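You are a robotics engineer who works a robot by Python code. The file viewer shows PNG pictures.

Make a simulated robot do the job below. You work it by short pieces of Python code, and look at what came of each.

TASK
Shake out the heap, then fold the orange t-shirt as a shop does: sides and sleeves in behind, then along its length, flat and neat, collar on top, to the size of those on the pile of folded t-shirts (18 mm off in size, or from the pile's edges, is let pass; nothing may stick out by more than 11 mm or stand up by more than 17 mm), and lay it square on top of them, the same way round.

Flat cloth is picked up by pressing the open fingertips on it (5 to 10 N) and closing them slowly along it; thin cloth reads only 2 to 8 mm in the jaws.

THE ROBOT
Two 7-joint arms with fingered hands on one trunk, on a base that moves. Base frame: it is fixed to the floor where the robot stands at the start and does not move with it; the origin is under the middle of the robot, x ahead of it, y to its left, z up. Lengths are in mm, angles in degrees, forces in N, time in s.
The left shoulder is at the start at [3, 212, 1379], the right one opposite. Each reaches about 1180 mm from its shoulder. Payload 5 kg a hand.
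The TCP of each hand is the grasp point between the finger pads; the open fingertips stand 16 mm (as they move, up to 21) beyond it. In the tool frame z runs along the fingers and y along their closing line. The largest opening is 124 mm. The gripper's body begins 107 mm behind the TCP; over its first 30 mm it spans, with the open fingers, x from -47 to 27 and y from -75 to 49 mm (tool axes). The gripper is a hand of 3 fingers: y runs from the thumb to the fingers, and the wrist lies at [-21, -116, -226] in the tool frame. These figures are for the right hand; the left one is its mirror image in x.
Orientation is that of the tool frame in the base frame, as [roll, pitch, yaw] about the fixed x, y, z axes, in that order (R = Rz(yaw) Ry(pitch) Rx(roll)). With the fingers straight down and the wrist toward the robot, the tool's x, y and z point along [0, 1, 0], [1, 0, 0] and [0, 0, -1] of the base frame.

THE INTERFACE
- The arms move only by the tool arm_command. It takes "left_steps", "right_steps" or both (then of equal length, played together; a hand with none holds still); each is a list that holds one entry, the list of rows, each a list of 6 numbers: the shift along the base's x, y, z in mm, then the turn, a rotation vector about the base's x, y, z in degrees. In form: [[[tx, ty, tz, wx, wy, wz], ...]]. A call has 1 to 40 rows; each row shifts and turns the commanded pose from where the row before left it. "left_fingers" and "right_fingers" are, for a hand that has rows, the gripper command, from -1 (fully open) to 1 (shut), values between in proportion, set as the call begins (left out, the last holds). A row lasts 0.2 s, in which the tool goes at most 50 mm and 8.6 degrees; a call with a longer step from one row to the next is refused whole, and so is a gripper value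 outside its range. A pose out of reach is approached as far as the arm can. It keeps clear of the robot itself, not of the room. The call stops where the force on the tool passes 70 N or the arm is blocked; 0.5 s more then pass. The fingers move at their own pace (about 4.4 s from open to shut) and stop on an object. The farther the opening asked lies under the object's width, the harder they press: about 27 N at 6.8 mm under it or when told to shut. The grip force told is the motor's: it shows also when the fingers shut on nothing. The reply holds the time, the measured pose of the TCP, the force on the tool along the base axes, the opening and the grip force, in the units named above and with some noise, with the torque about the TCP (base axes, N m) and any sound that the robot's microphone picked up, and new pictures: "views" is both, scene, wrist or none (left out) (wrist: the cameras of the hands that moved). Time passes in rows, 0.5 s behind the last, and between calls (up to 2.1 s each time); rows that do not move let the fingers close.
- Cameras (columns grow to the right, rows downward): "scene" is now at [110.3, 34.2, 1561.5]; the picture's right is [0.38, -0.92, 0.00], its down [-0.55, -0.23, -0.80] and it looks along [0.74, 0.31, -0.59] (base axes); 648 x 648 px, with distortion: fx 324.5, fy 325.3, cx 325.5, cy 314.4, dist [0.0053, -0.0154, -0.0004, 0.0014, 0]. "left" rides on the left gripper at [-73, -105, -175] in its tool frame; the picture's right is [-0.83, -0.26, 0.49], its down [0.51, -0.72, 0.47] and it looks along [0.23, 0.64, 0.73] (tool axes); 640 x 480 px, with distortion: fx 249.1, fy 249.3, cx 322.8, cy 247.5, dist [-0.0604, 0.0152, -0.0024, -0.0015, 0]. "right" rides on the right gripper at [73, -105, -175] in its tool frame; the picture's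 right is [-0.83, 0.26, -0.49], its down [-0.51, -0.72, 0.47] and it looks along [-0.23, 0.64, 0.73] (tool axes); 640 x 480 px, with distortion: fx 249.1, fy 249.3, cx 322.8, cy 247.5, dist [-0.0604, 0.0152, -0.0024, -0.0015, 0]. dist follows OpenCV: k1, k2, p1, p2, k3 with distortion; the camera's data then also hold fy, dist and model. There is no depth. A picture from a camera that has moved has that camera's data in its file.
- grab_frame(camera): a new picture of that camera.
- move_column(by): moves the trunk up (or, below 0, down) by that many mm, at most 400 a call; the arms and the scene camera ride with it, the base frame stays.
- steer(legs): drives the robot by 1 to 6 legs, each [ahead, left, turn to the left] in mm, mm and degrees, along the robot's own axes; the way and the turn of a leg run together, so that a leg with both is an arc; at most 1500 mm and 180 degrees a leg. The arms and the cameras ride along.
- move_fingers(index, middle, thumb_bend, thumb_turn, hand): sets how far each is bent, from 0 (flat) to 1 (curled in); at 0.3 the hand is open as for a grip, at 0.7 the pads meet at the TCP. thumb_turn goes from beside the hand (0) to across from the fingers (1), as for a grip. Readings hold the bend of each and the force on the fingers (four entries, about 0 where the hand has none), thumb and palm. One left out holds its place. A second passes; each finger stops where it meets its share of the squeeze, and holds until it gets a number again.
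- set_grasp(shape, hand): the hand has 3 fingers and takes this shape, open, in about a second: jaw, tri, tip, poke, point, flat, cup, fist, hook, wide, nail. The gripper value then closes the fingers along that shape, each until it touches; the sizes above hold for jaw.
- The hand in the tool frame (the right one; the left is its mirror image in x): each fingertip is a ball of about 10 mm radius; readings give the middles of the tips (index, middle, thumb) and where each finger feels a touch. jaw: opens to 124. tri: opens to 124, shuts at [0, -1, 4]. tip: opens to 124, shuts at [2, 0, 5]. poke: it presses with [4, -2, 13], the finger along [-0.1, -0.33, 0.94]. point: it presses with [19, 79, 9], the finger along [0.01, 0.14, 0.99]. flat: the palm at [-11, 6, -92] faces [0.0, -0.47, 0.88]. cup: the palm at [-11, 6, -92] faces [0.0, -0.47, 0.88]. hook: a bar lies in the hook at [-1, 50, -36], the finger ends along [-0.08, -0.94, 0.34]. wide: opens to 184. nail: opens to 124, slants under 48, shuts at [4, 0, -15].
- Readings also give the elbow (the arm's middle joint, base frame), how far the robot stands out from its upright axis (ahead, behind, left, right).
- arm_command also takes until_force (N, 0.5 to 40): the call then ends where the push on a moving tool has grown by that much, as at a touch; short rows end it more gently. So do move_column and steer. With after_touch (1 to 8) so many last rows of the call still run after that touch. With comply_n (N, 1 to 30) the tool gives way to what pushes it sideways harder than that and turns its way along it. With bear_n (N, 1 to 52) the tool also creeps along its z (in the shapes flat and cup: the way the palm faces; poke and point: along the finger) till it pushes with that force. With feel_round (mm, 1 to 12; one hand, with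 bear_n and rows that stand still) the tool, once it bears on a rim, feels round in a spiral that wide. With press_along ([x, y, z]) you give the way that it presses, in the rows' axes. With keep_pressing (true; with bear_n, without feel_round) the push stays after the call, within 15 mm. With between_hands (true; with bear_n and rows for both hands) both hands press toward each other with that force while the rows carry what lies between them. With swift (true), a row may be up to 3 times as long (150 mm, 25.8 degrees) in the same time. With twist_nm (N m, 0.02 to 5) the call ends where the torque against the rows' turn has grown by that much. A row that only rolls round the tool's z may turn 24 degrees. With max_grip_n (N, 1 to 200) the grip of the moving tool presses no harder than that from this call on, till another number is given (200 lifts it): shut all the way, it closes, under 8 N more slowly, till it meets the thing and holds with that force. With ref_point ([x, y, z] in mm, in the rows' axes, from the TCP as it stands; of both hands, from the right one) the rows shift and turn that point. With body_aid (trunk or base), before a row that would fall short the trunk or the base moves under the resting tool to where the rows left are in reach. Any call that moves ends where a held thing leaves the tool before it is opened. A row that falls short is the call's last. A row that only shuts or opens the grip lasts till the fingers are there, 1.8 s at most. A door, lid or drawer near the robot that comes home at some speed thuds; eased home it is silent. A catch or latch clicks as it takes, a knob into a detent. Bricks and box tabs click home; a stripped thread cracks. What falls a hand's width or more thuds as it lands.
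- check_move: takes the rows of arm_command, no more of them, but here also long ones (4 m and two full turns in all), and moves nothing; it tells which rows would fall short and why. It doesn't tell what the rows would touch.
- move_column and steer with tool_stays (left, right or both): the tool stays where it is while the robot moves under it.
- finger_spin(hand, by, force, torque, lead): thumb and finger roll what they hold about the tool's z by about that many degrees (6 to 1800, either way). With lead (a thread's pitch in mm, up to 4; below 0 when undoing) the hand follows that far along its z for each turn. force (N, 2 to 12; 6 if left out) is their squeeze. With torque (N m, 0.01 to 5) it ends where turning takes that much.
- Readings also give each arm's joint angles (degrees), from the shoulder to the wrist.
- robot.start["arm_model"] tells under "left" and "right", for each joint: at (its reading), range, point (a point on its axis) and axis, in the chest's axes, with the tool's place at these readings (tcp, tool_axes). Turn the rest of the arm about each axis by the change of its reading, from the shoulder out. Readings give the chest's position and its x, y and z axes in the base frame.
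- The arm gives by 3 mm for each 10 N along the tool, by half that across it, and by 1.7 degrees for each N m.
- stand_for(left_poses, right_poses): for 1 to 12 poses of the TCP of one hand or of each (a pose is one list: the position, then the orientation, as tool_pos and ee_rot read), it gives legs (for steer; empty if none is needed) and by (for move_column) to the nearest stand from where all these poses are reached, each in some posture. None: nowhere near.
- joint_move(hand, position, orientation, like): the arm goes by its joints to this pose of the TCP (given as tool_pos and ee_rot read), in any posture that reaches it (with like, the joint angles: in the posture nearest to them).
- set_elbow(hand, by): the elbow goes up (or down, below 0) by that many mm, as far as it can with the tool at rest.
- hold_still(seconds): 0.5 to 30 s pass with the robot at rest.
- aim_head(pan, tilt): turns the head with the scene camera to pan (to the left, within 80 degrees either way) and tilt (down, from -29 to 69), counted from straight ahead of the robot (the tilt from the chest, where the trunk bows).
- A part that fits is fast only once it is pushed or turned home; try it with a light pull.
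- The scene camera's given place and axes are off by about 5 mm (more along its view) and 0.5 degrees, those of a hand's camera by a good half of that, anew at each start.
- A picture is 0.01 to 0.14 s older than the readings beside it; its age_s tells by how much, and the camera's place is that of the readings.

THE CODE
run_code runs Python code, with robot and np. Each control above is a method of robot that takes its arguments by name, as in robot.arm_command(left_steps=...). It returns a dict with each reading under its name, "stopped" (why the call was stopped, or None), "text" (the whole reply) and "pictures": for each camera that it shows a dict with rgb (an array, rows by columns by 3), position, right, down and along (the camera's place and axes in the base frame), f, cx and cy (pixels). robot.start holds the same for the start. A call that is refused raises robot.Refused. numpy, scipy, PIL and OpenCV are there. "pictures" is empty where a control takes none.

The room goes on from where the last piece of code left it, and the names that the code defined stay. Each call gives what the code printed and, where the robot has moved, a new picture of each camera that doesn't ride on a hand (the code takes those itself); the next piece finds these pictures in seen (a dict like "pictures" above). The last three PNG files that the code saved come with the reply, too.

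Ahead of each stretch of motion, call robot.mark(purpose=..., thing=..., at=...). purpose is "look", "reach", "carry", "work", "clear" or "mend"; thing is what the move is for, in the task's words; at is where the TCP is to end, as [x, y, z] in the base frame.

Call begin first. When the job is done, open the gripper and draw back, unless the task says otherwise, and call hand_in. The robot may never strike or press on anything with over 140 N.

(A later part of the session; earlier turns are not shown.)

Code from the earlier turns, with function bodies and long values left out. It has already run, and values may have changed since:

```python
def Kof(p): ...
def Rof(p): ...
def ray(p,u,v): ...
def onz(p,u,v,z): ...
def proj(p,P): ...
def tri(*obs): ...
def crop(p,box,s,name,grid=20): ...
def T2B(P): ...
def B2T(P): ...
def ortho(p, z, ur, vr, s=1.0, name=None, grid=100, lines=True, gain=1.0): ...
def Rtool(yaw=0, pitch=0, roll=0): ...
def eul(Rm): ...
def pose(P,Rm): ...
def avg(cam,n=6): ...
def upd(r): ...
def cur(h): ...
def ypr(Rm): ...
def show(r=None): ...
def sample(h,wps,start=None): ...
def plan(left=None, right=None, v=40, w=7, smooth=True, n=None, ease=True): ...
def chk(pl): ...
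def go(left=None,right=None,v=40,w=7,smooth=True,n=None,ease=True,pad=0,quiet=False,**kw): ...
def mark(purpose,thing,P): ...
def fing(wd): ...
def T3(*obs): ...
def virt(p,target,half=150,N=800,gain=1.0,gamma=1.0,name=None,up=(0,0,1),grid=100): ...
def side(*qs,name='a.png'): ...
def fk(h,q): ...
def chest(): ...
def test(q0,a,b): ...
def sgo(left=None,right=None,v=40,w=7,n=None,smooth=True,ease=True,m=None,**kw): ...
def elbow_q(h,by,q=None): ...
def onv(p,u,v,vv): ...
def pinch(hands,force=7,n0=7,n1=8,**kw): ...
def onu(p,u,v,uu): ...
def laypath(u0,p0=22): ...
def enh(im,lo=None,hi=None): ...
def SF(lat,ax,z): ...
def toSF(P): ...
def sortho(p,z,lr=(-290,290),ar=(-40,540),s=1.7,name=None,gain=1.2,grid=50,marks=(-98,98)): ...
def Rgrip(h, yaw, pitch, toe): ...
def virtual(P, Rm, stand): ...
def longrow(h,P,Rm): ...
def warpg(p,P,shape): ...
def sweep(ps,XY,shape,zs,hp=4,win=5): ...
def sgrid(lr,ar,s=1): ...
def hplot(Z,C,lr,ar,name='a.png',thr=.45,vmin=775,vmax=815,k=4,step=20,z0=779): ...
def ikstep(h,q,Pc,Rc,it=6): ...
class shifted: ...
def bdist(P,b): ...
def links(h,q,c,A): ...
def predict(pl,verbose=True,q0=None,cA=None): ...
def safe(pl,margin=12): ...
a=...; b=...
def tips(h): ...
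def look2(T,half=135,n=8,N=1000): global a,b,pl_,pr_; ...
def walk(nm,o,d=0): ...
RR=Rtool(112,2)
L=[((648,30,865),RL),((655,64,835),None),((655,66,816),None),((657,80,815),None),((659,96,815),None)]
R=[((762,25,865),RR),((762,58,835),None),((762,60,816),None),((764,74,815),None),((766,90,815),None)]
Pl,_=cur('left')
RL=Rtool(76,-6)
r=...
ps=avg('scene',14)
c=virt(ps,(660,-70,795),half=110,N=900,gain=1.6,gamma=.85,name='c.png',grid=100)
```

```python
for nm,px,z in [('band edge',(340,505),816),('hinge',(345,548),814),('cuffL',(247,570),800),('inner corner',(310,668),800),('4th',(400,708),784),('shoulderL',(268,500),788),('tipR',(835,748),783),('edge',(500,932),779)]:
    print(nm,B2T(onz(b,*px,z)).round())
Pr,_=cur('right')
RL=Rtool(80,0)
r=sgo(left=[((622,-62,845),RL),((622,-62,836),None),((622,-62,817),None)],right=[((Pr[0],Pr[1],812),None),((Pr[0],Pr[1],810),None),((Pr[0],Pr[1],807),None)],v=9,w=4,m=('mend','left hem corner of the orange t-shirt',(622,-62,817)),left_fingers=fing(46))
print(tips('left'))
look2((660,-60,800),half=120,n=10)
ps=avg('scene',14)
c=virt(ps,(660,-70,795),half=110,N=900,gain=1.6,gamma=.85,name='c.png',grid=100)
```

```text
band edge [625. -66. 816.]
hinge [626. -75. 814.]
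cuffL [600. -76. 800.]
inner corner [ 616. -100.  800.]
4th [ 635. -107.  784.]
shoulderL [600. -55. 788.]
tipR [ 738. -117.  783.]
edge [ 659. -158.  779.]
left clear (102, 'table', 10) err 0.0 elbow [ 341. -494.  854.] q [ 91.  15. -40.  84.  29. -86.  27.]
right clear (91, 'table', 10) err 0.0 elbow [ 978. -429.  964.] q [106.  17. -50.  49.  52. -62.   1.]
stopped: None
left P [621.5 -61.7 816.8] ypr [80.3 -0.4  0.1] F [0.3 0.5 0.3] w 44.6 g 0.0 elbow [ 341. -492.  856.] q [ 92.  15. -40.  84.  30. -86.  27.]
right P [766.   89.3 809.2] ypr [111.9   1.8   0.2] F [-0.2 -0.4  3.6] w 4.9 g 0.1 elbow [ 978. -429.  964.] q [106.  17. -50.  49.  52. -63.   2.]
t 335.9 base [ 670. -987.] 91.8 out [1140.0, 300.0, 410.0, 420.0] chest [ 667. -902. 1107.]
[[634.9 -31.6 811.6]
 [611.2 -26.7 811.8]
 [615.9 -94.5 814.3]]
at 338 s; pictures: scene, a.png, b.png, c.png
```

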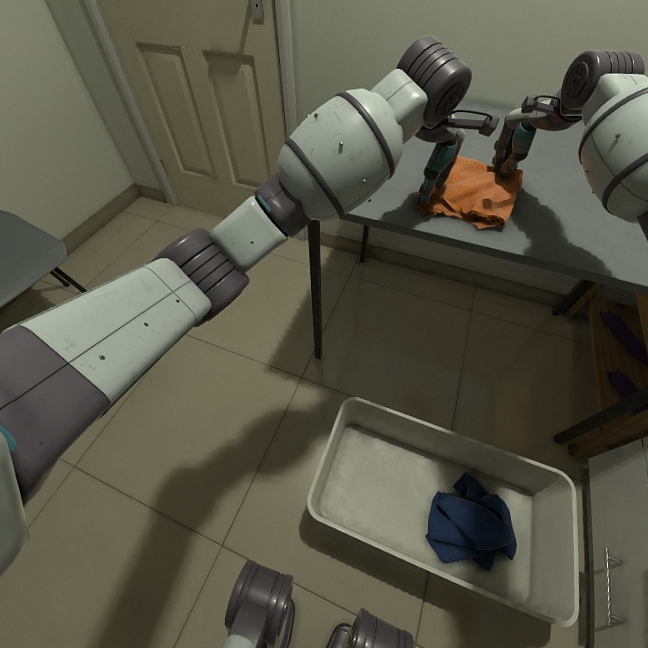

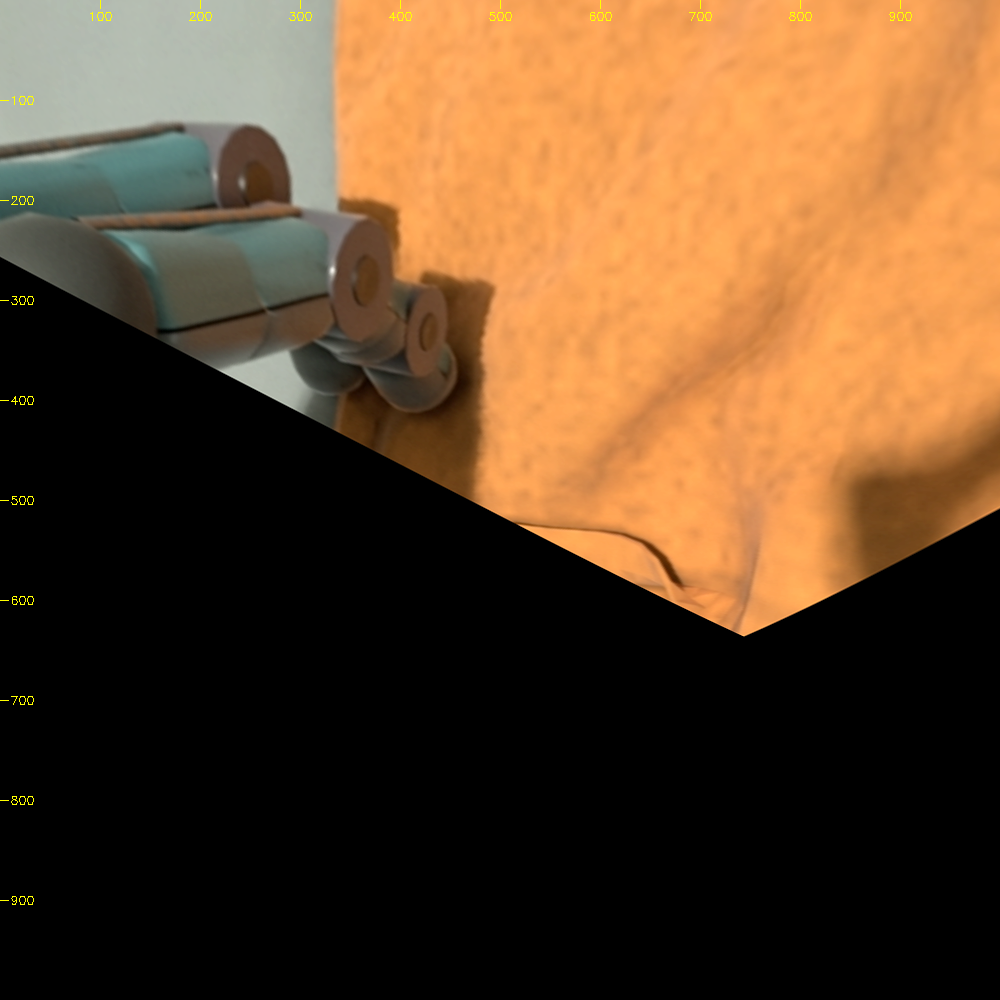

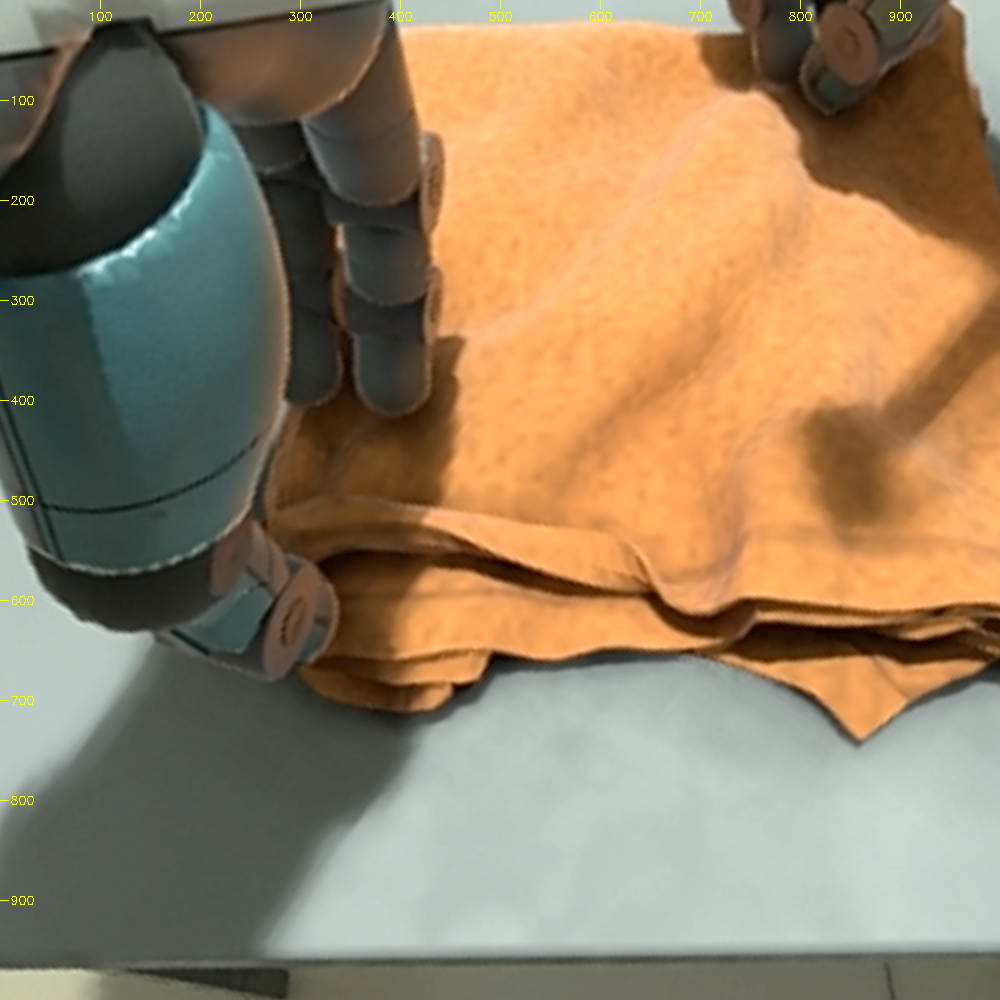

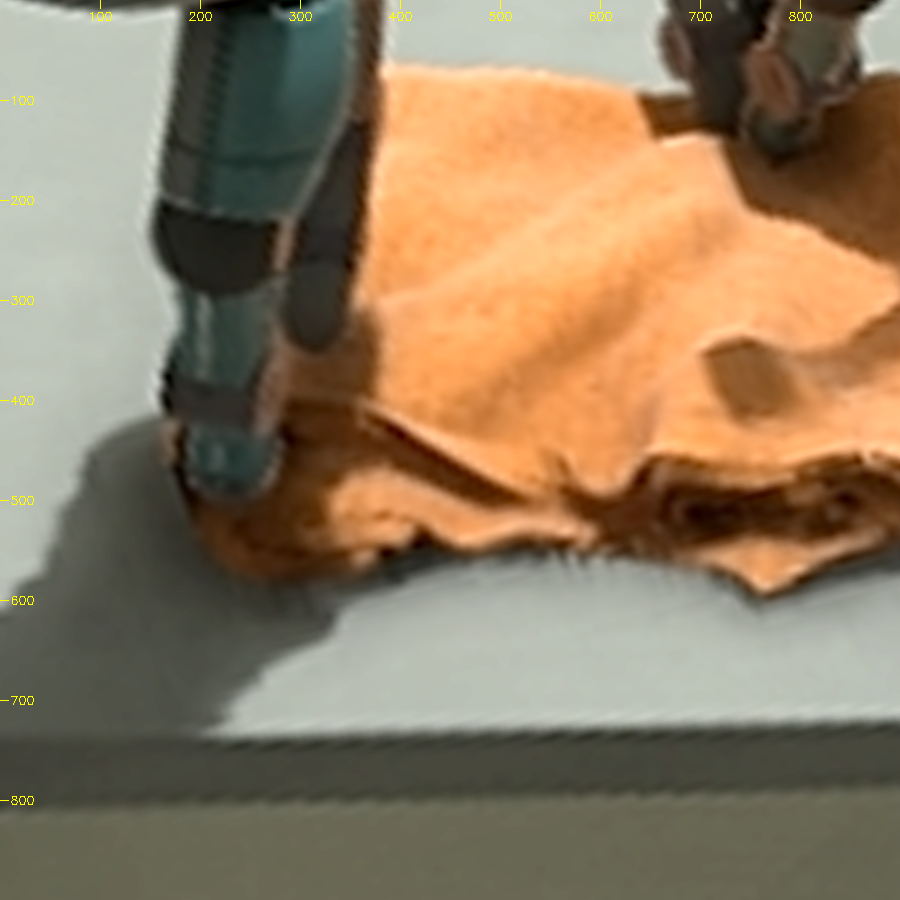

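```python
r=go(left=[((630,-66,813.5),None)],n=2,quiet=True)
r=robot.arm_command(left_steps=[[[0]*6]*9],left_fingers=1,max_grip_n=10);show(r);print(tips('left'))
look2((660,-60,800),half=120,n=10)
ps=avg('scene',14)
c=virt(ps,(660,-70,795),half=110,N=900,gain=1.6,gamma=.85,name='c.png',grid=100)
```

```text
stopped: None
left P [629.9 -65.8 813.9] ypr [80.3 -0.4  0.1] F [0.4 0.7 0.2] w 0.0 g 9.7 elbow [ 345. -492.  853.] q [ 91.  15. -41.  84.  29. -86.  28.]
right P [765.7  89.5 808.8] ypr [111.9   1.8   0.3] F [-0.5  0.1  3.1] w 3.0 g 1.0 elbow [ 978. -429.  964.] q [106.  17. -50.  49.  52. -63.   2.]
t 342.5 base [ 670. -987.] 91.8 out [1130.0, 300.0, 400.0, 420.0] chest [ 667. -902. 1107.]
[[638.9 -62.5 809. ]
 [614.6 -59.4 808.2]
 [627.3 -79.5 810. ]]
at 343 s; pictures: scene, a.png, b.png, c.png
```

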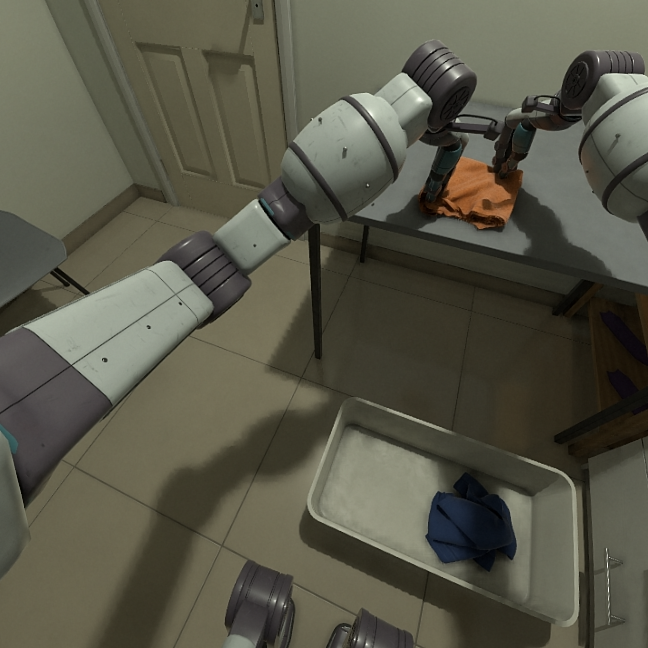

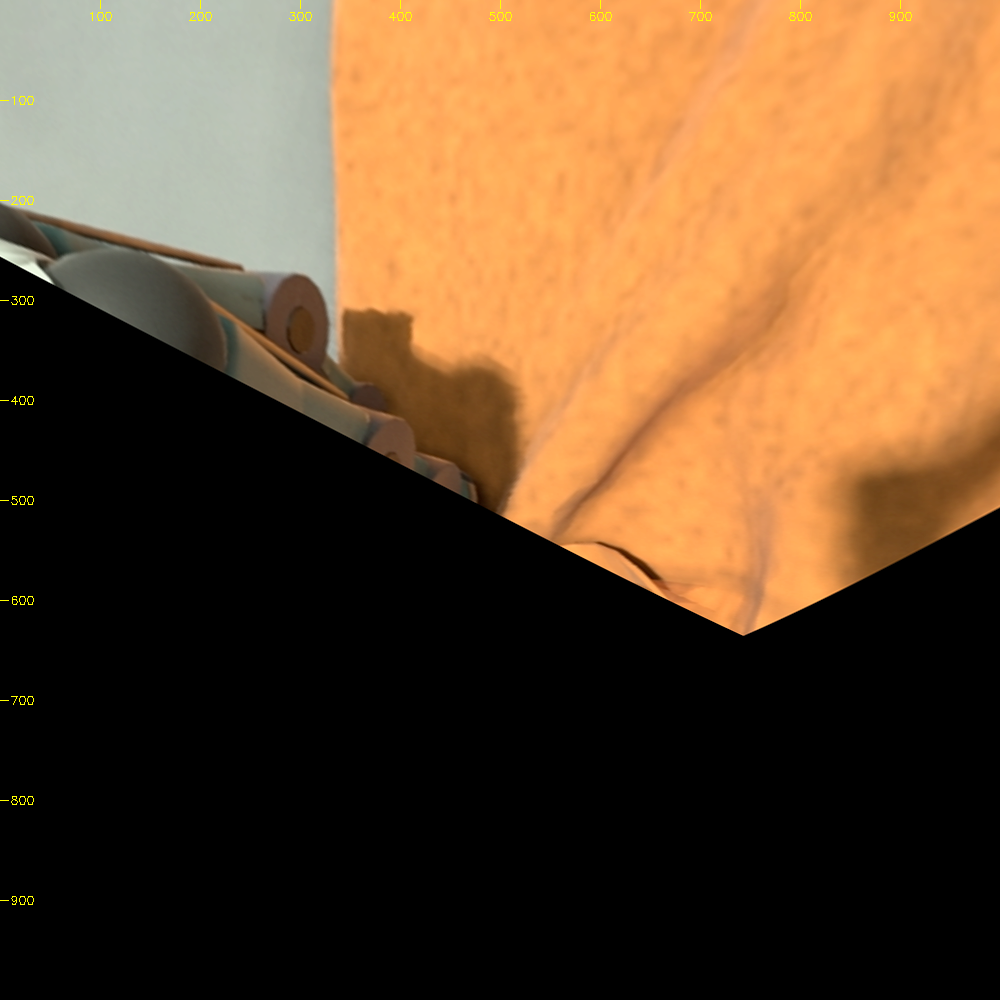

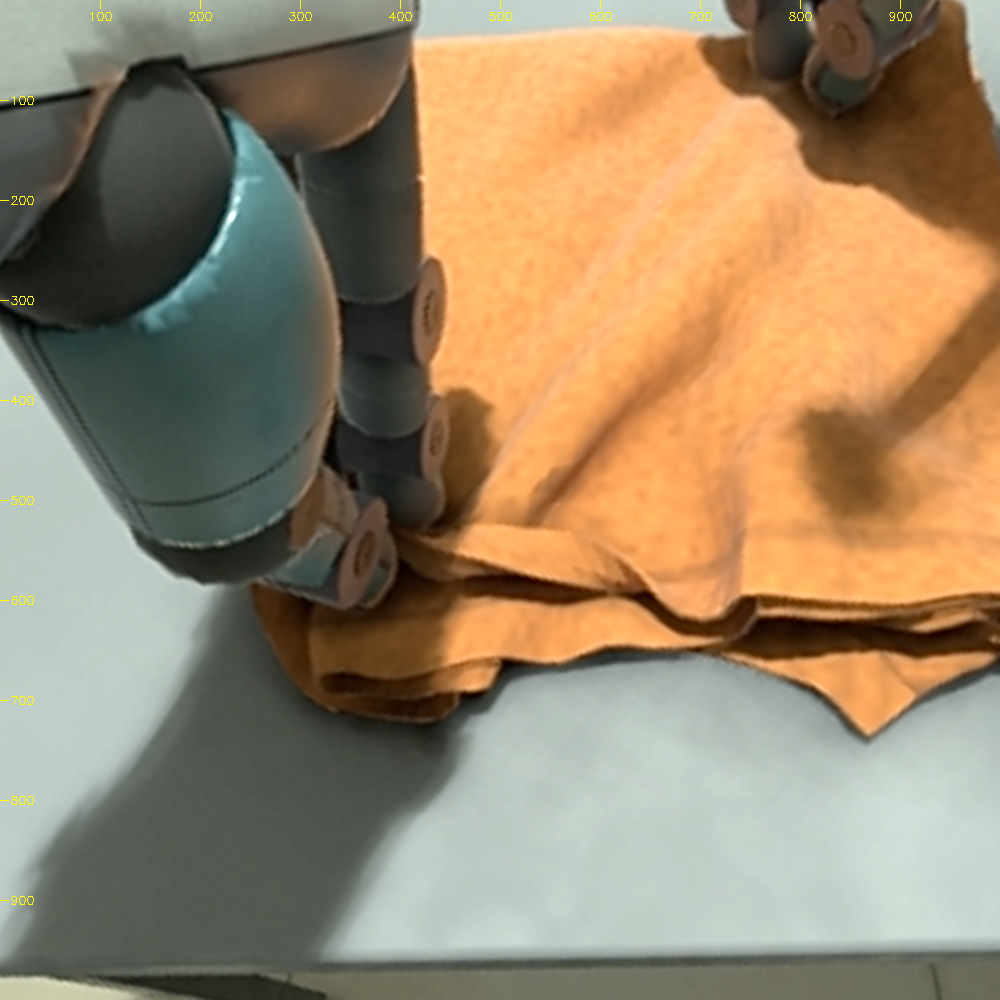

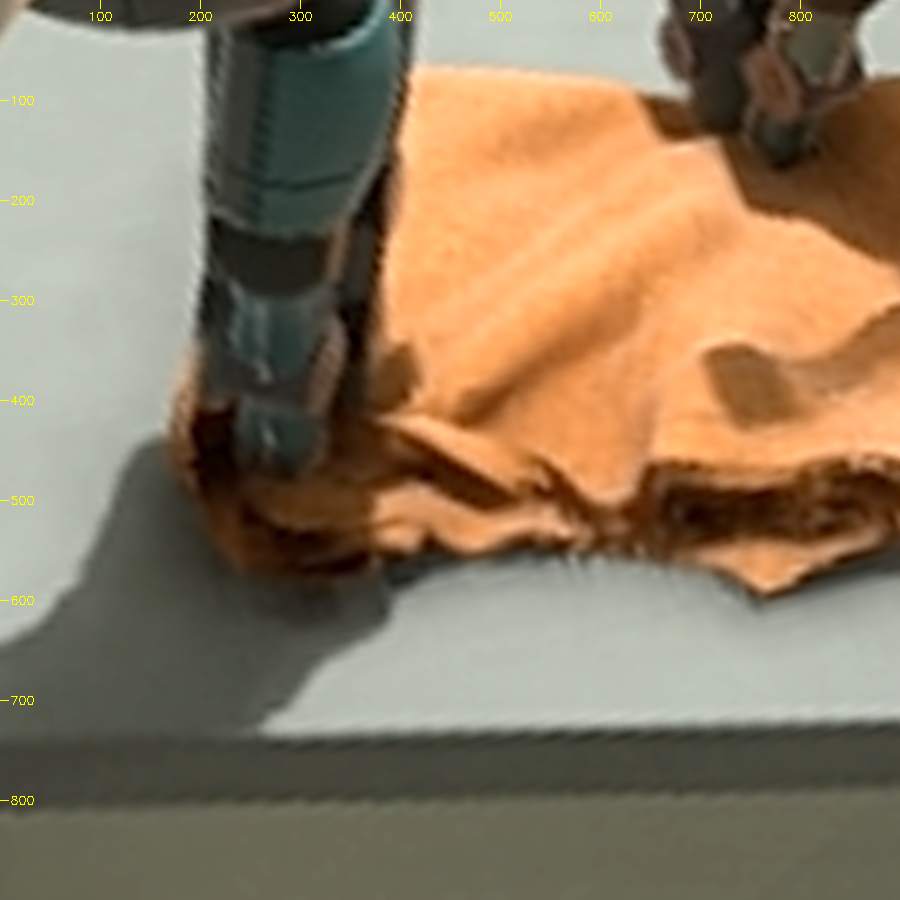

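```python
r=sgo(left=[((629,-62,836),None),((628,-42,854),None)],v=9,m=('mend','left hem corner of the orange t-shirt',(628,-42,854)))
look2((660,-50,805),half=120,n=10)
ps=avg('scene',14)
c=virt(ps,(660,-60,805),half=110,N=900,gain=1.6,gamma=.85,name='c.png',grid=100)
```

```text
left clear (103, 'table', 10) err 0.0 elbow [ 356. -473.  884.] q [ 96.  13. -40.  80.  30. -87.  26.]
stopped: None
left P [628.2 -41.9 854.6] ypr [80.3 -0.5  0.1] F [0.1 0.5 0.3] w 0.0 g 9.6 elbow [ 358. -472.  883.] q [ 96.  13. -40.  80.  30. -87.  26.]
right P [765.8  89.6 808.7] ypr [111.9   1.8   0.2] F [-0.6  0.3  3.1] w 3.0 g 0.9 elbow [ 978. -429.  964.] q [106.  17. -50.  49.  52. -63.   2.]
t 344.2 base [ 670. -987.] 91.8 out [1130.0, 300.0, 390.0, 420.0] chest [ 667. -902. 1107.]
at 344 s; pictures: scene, a.png, b.png, c.png
```

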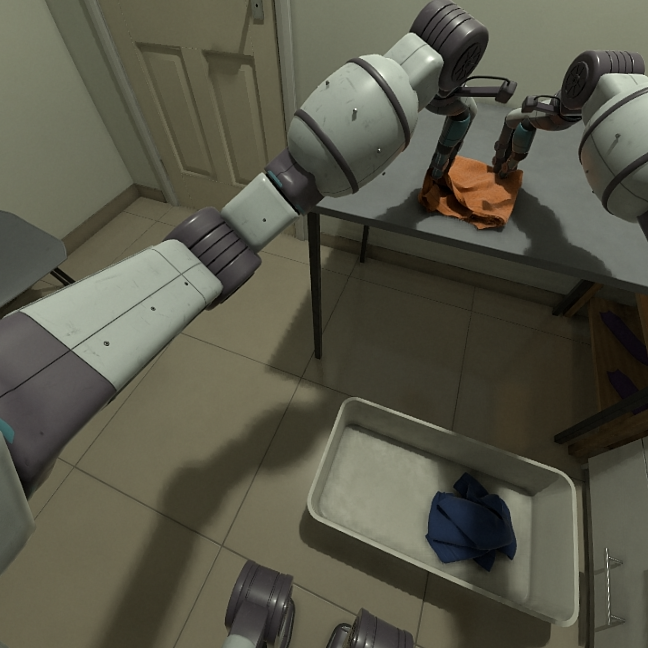

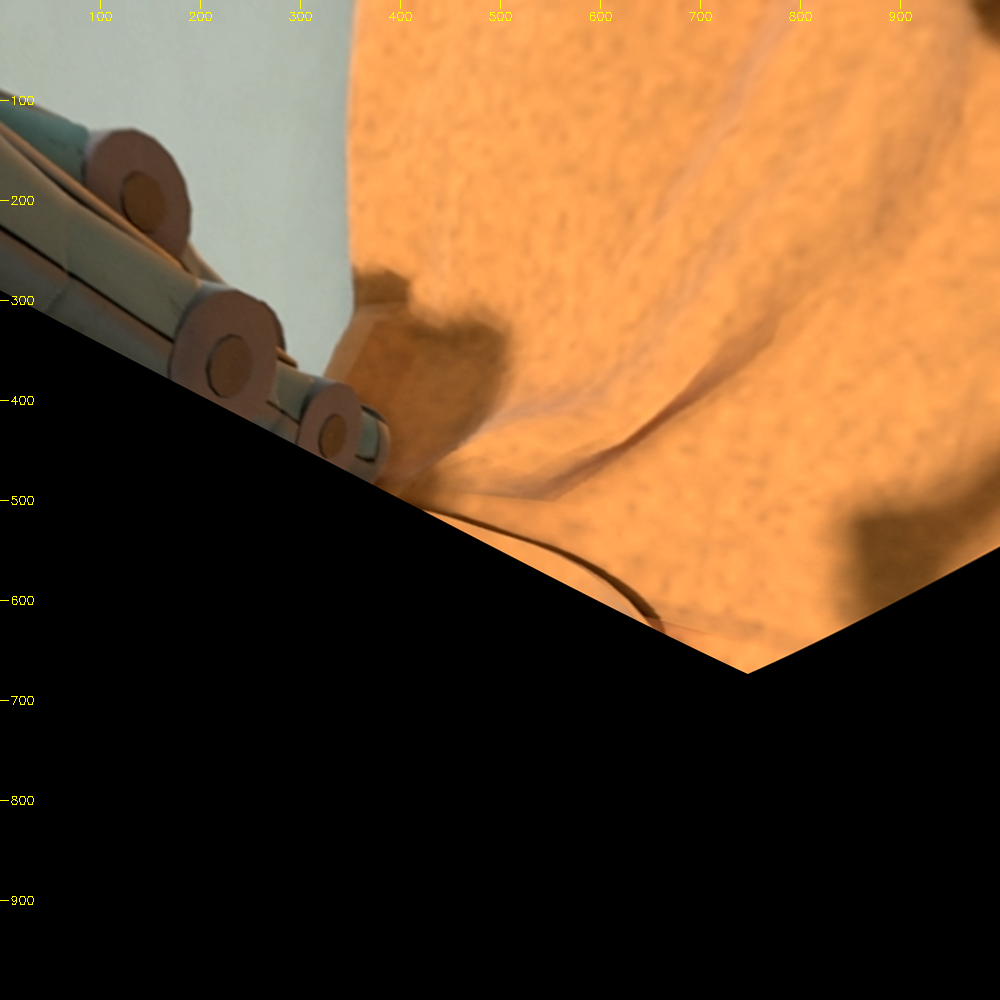

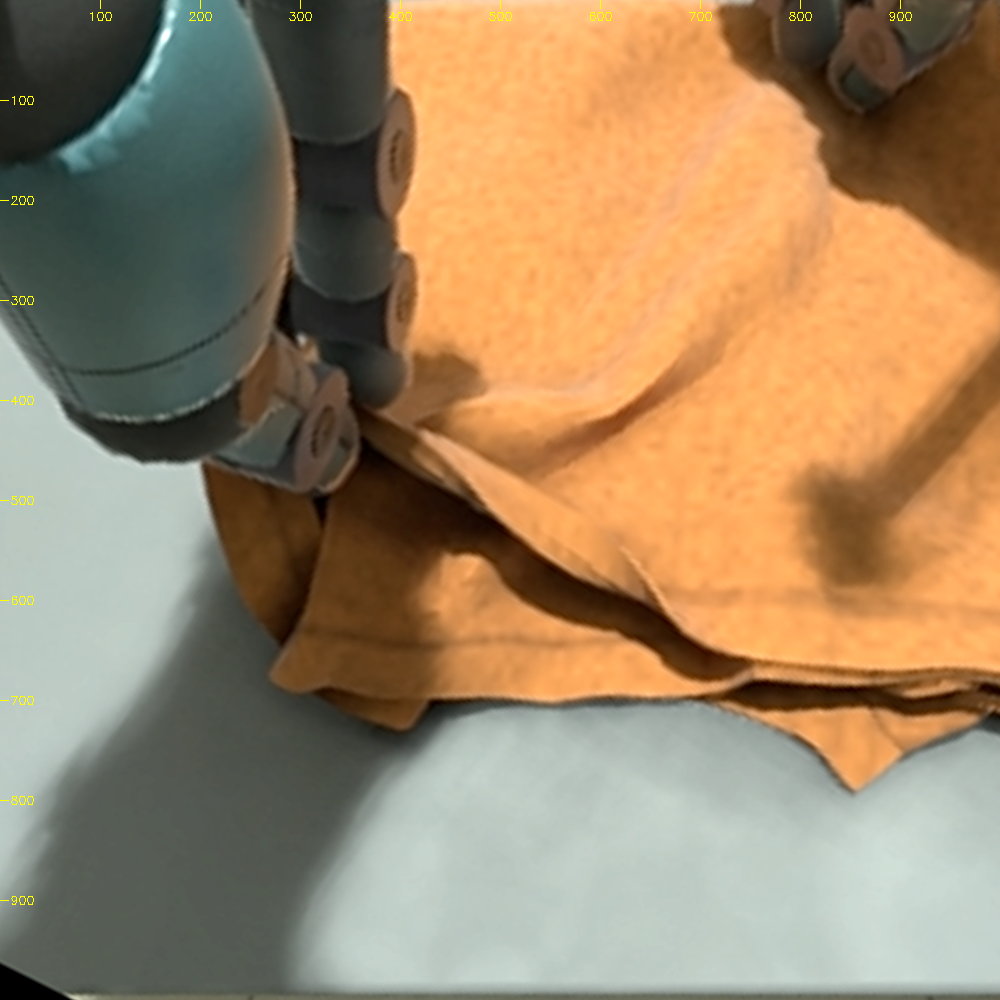

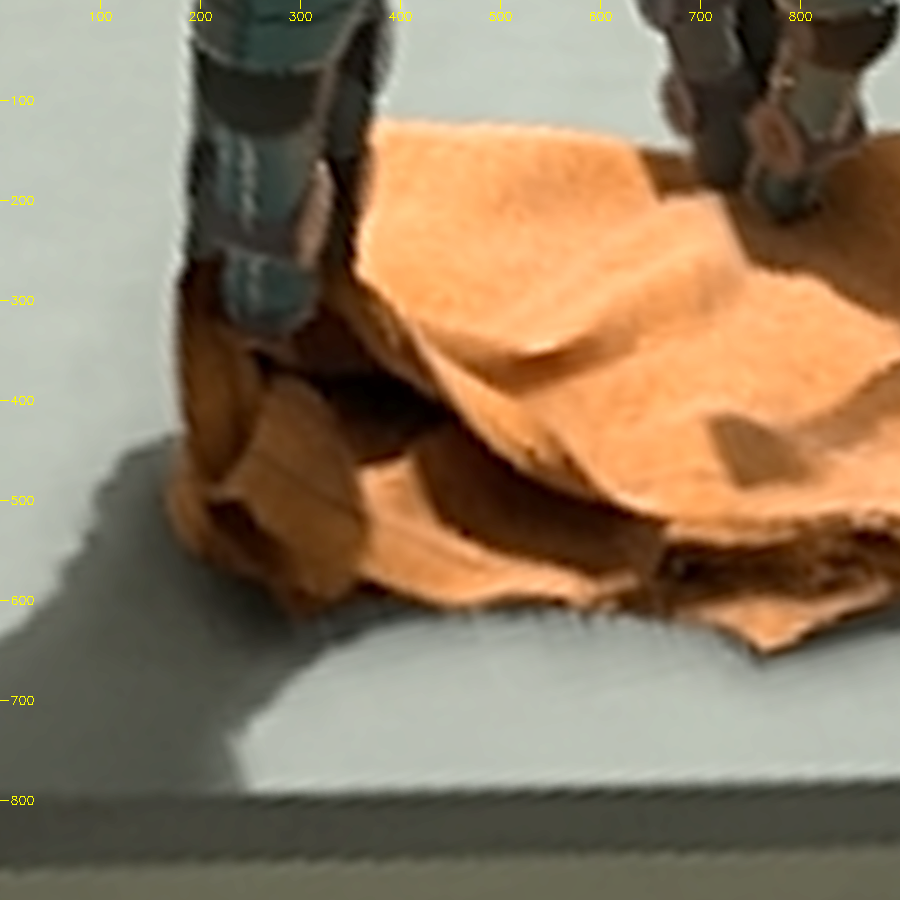

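```python
r=sgo(left=[((630,-2,860),None)],v=9,m=('mend','left hem corner of the orange t-shirt',(630,-2,860)))
look2((660,-40,805),half=130,n=10)
ps=avg('scene',14)
c=virt(ps,(660,-50,805),half=110,N=900,gain=1.6,gamma=.85,name='c.png',grid=100)
```

```text
left clear (140, 'table', 10) err 0.0 elbow [ 378. -457.  908.] q [ 99.  10. -40.  70.  30. -84.  23.]
stopped: None
left P [629.8  -1.8 860. ] ypr [80.2 -0.   0. ] F [0.2 0.4 0.2] w 0.0 g 9.4 elbow [ 376. -458.  909.] q [ 99.  11. -40.  71.  31. -83.  23.]
right P [765.8  89.5 808.7] ypr [111.9   1.8   0.2] F [-0.4  0.7  3.3] w 3.0 g 0.4 elbow [ 978. -429.  964.] q [106.  17. -50.  49.  52. -63.   2.]
t 346.1 base [ 670. -987.] 91.8 out [1130.0, 300.0, 370.0, 420.0] chest [ 667. -902. 1108.]
at 346 s; pictures: scene, a.png, b.png, c.png
```

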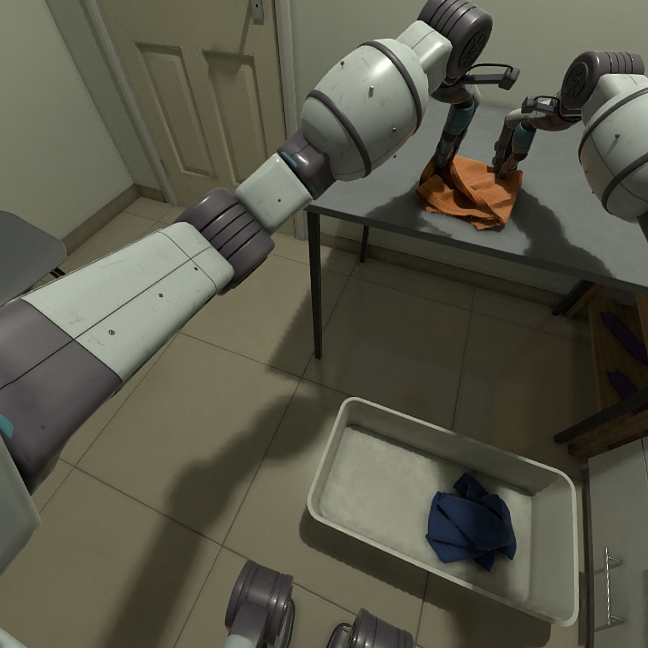

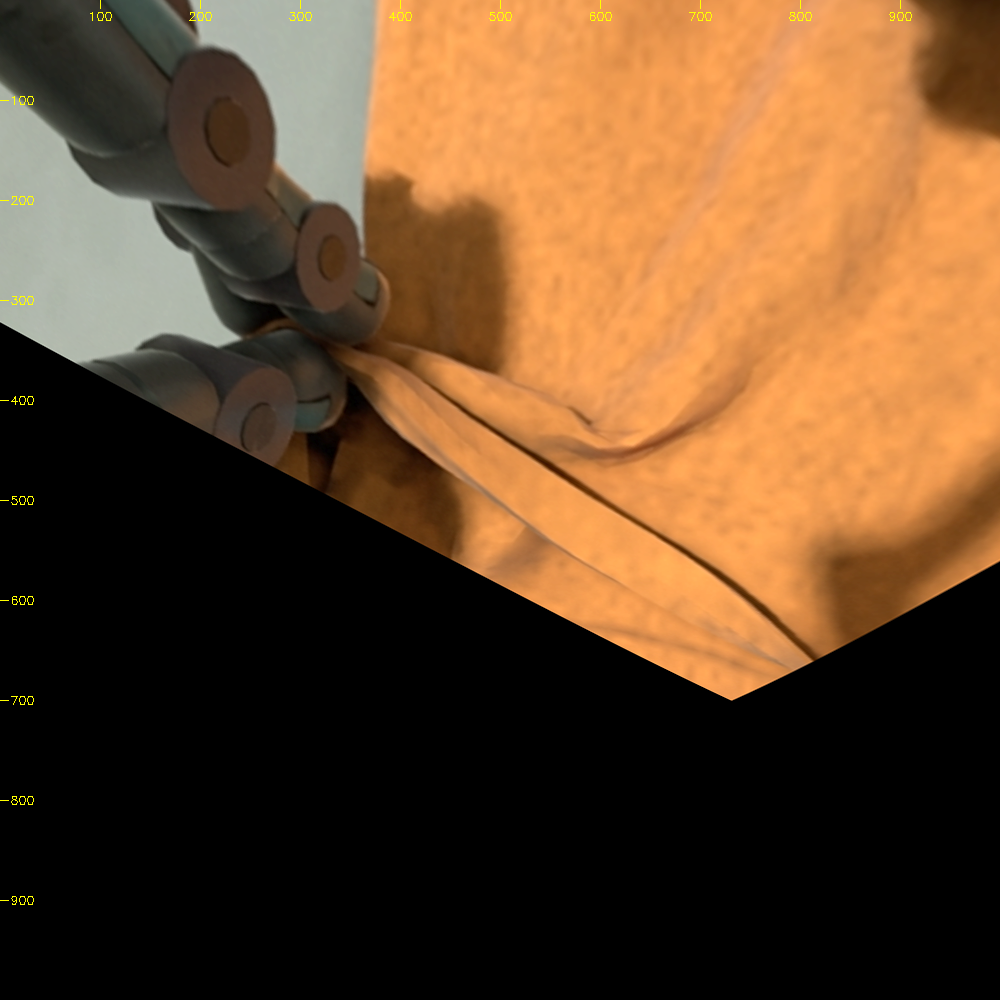

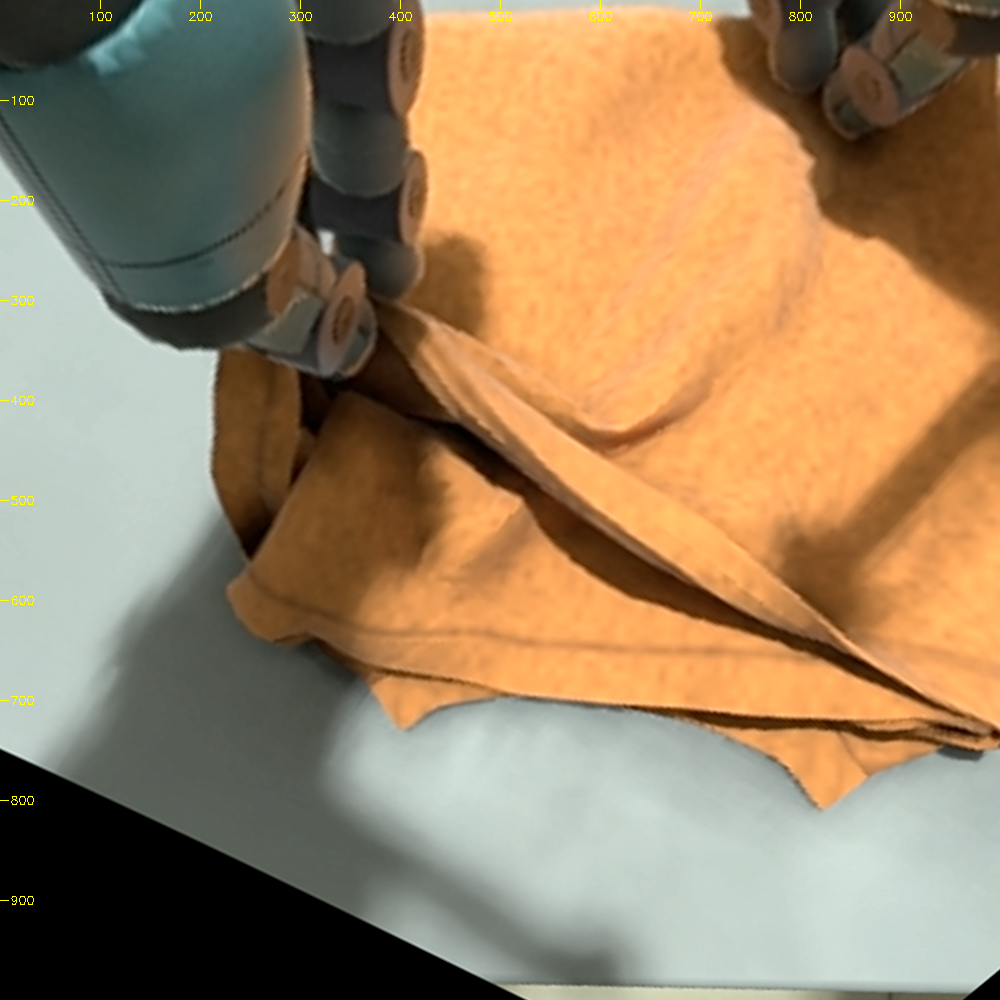

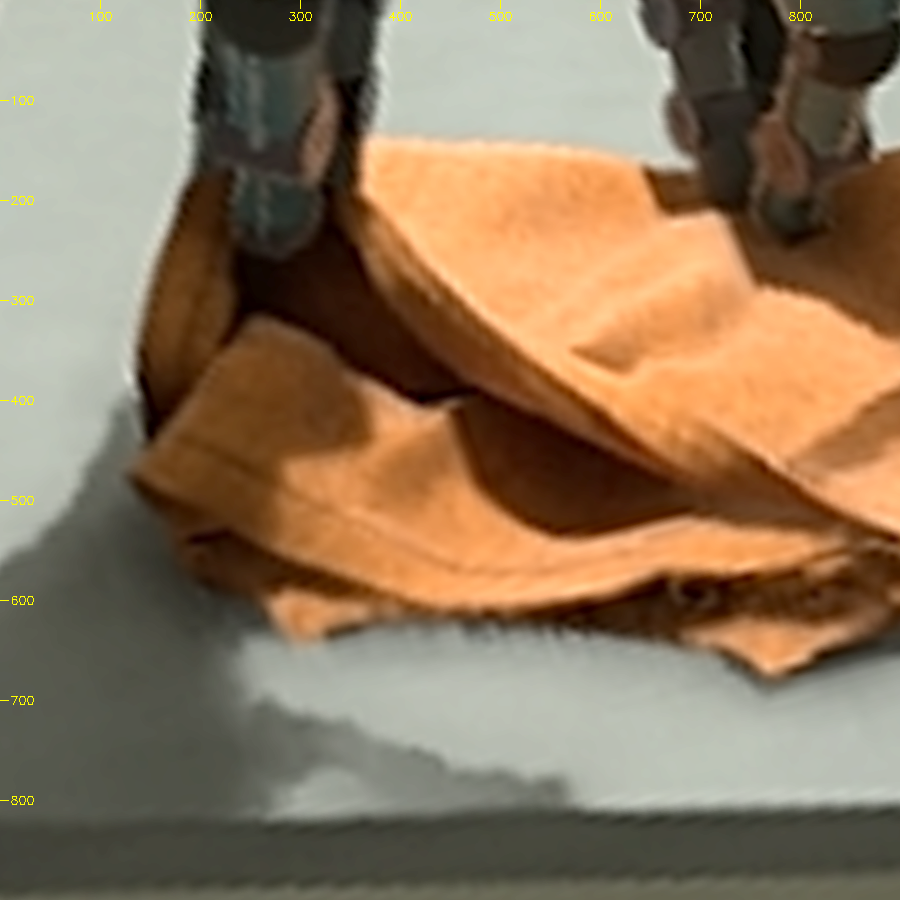

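```python
r=sgo(left=[((628,-36,850),None),((627,-54,832),None)],v=9,m=('mend','left hem corner of the orange t-shirt',(627,-54,832)))
look2((660,-50,800),half=130,n=10)
ps=avg('scene',14)
c=virt(ps,(660,-60,800),half=110,N=900,gain=1.6,gamma=.85,name='c.png',grid=100)
```

```text
left clear (117, 'table', 10) err 0.0 elbow [ 347. -485.  867.] q [ 93.  14. -41.  82.  30. -86.  27.]
stopped: None
left P [627.4 -54.6 831.2] ypr [80.3 -0.4  0.1] F [0.2 0.4 0.2] w 0.0 g 9.7 elbow [ 350. -484.  867.] q [ 93.  14. -40.  82.  30. -86.  27.]
right P [765.9  89.6 808.7] ypr [111.9   1.8   0.3] F [-0.6  0.3  3.3] w 3.0 g 0.9 elbow [ 978. -429.  964.] q [106.  17. -50.  49.  52. -63.   2.]
t 348.7 base [ 670. -987.] 91.8 out [1130.0, 300.0, 400.0, 420.0] chest [ 667. -902. 1108.]
at 349 s; pictures: scene, a.png, b.png, c.png
```

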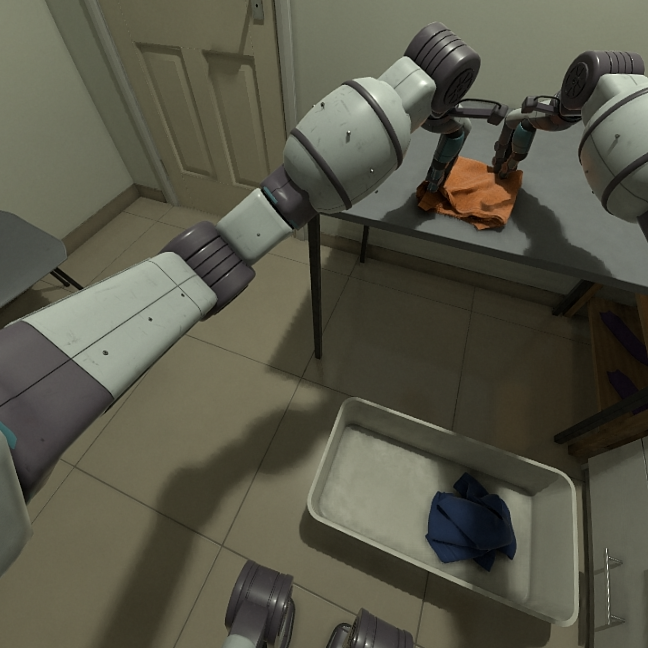

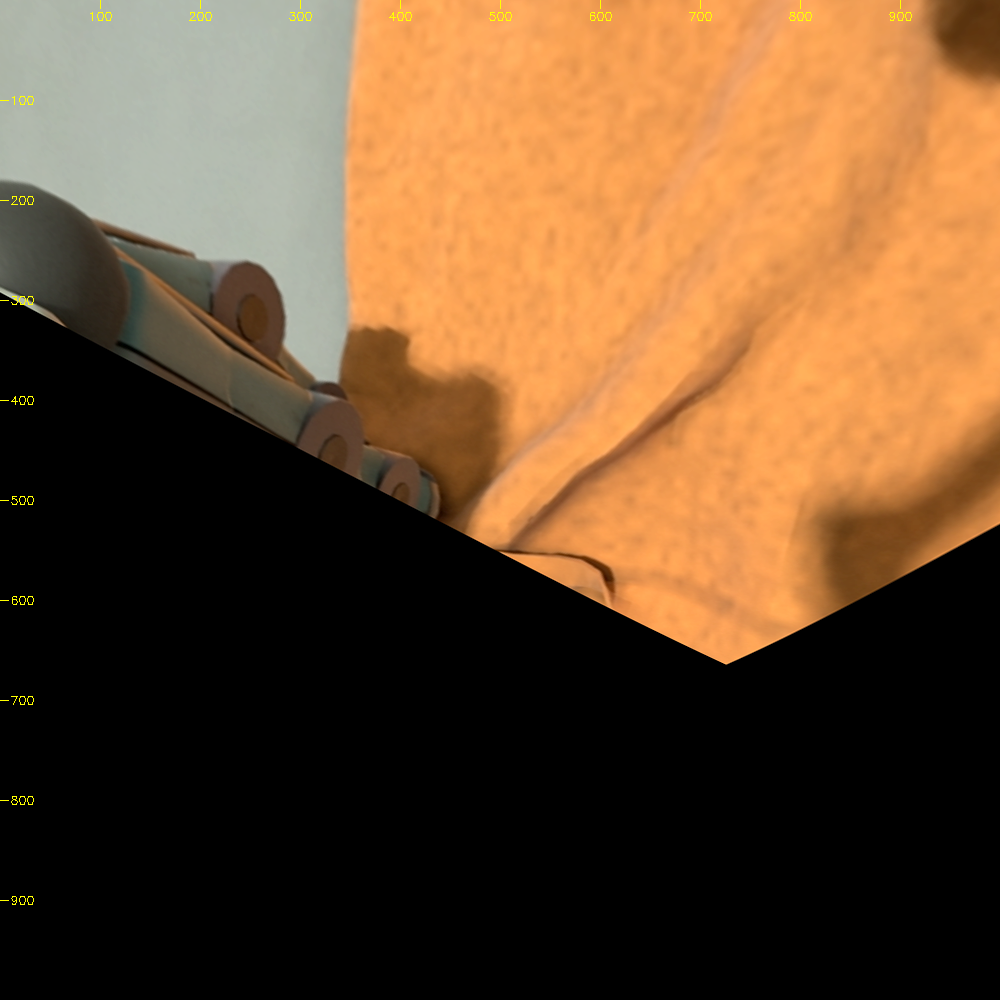

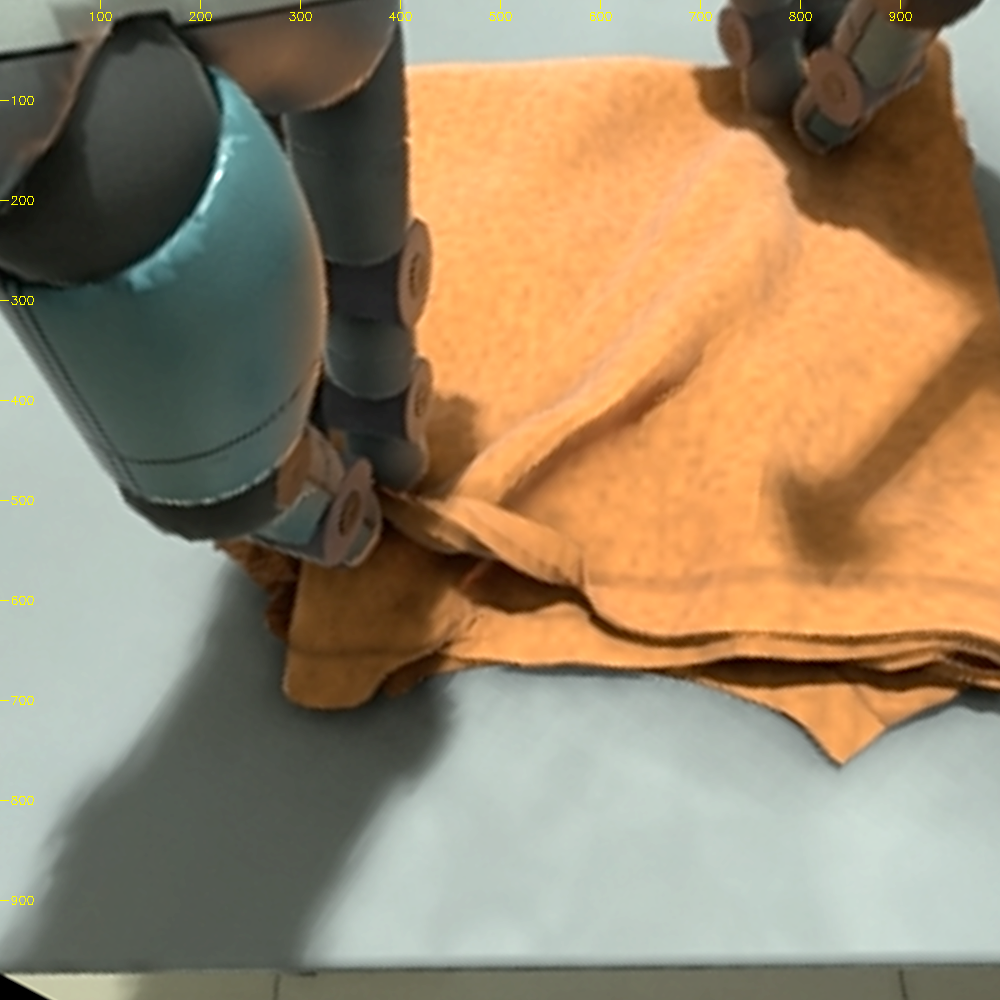

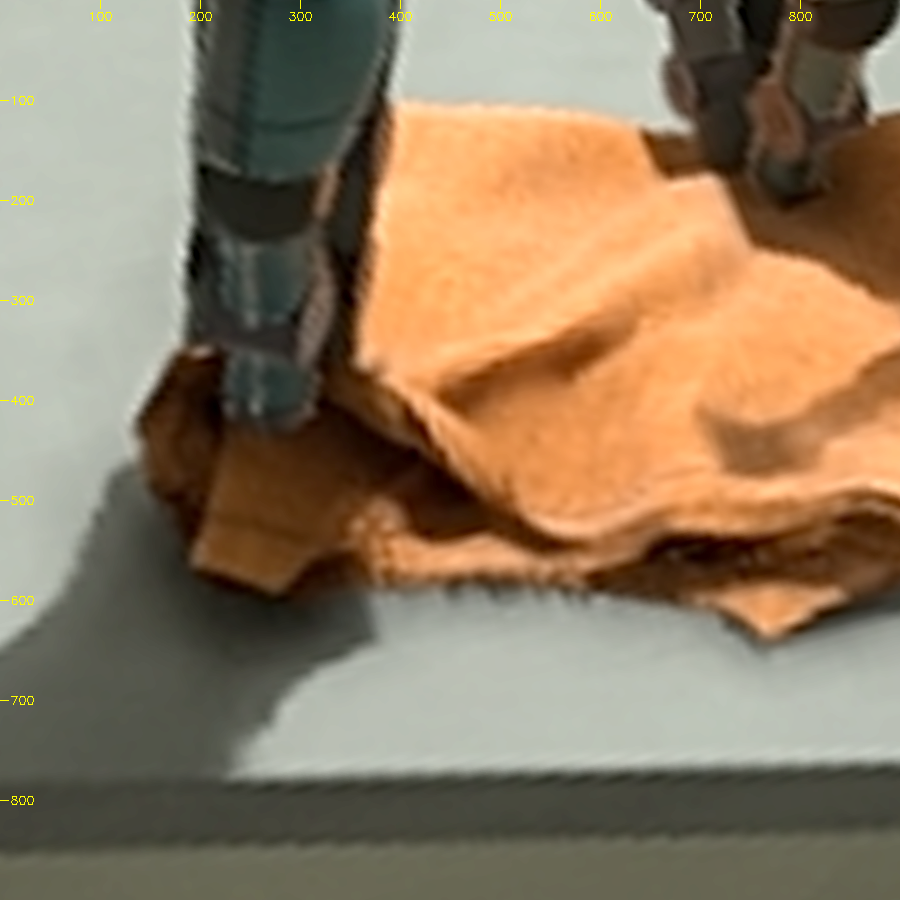

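```python
r=sgo(left=[((628,-66,822),None),((629,-73,815),Rtool(78,-6))],v=6,w=3,m=('mend','left hem corner of the orange t-shirt',(629,-73,815)))
if r is not None:
    r=go(left=[((629,-76,816),Rtool(78,-10))],n=4,ease=False,left_fingers=fing(22),quiet=True)
    r=sgo(left=[((624,-118,816),Rtool(76,-14)),((622,-132,842),None),((626,-110,872),Rtool(66,0))],v=10,w=4,m=('mend','hem band of the orange t-shirt',(626,-110,872)))
look2((660,-60,800),half=130,n=10)
ps=avg('scene',14)
c=virt(ps,(660,-70,800),half=110,N=900,gain=1.6,gamma=.85,name='c.png',grid=100)
```

```text
left clear (101, 'table', 10) err 0.0 elbow [ 353. -483.  867.] q [ 93.  14. -41.  81.  33. -90.  24.]
stopped: None
left P [629.3 -72.8 815.5] ypr [78.1 -5.9 -0.1] F [0.5 0.8 0.6] w 0.0 g 10.4 elbow [ 353. -483.  866.] q [ 93.  14. -40.  81.  33. -90.  24.]
right P [765.6  89.6 808.8] ypr [111.9   1.8   0.3] F [-0.7  0.1  3.4] w 3.0 g 1.0 elbow [ 978. -429.  964.] q [106.  17. -50.  49.  52. -63.   2.]
t 350.2 base [ 670. -987.] 91.8 out [1130.0, 300.0, 400.0, 420.0] chest [ 667. -902. 1108.]
left clear (100, 'table', 10) err 0.0 elbow [ 305. -494.  875.] q [ 93.  19. -40.  92.  41. -88.  18.]
stopped: None
left P [ 626.2 -110.   871.7] ypr [66.1 -0.2  0. ] F [0.2 0.2 0.2] w 22.8 g 0.0 elbow [ 318. -495.  863.] q [ 92.  18. -38.  92.  39. -90.  17.]
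right P [765.7  89.5 808.7] ypr [111.9   1.8   0.3] F [-0.7  0.4  3.3] w 3.0 g 0.7 elbow [ 978. -429.  964.] q [106.  17. -50.  49.  52. -63.   2.]
t 354.6 base [ 670. -987.] 91.8 out [1130.0, 300.0, 430.0, 420.0] chest [ 667. -902. 1108.]
at 355 s; pictures: scene, a.png, b.png, c.png
```

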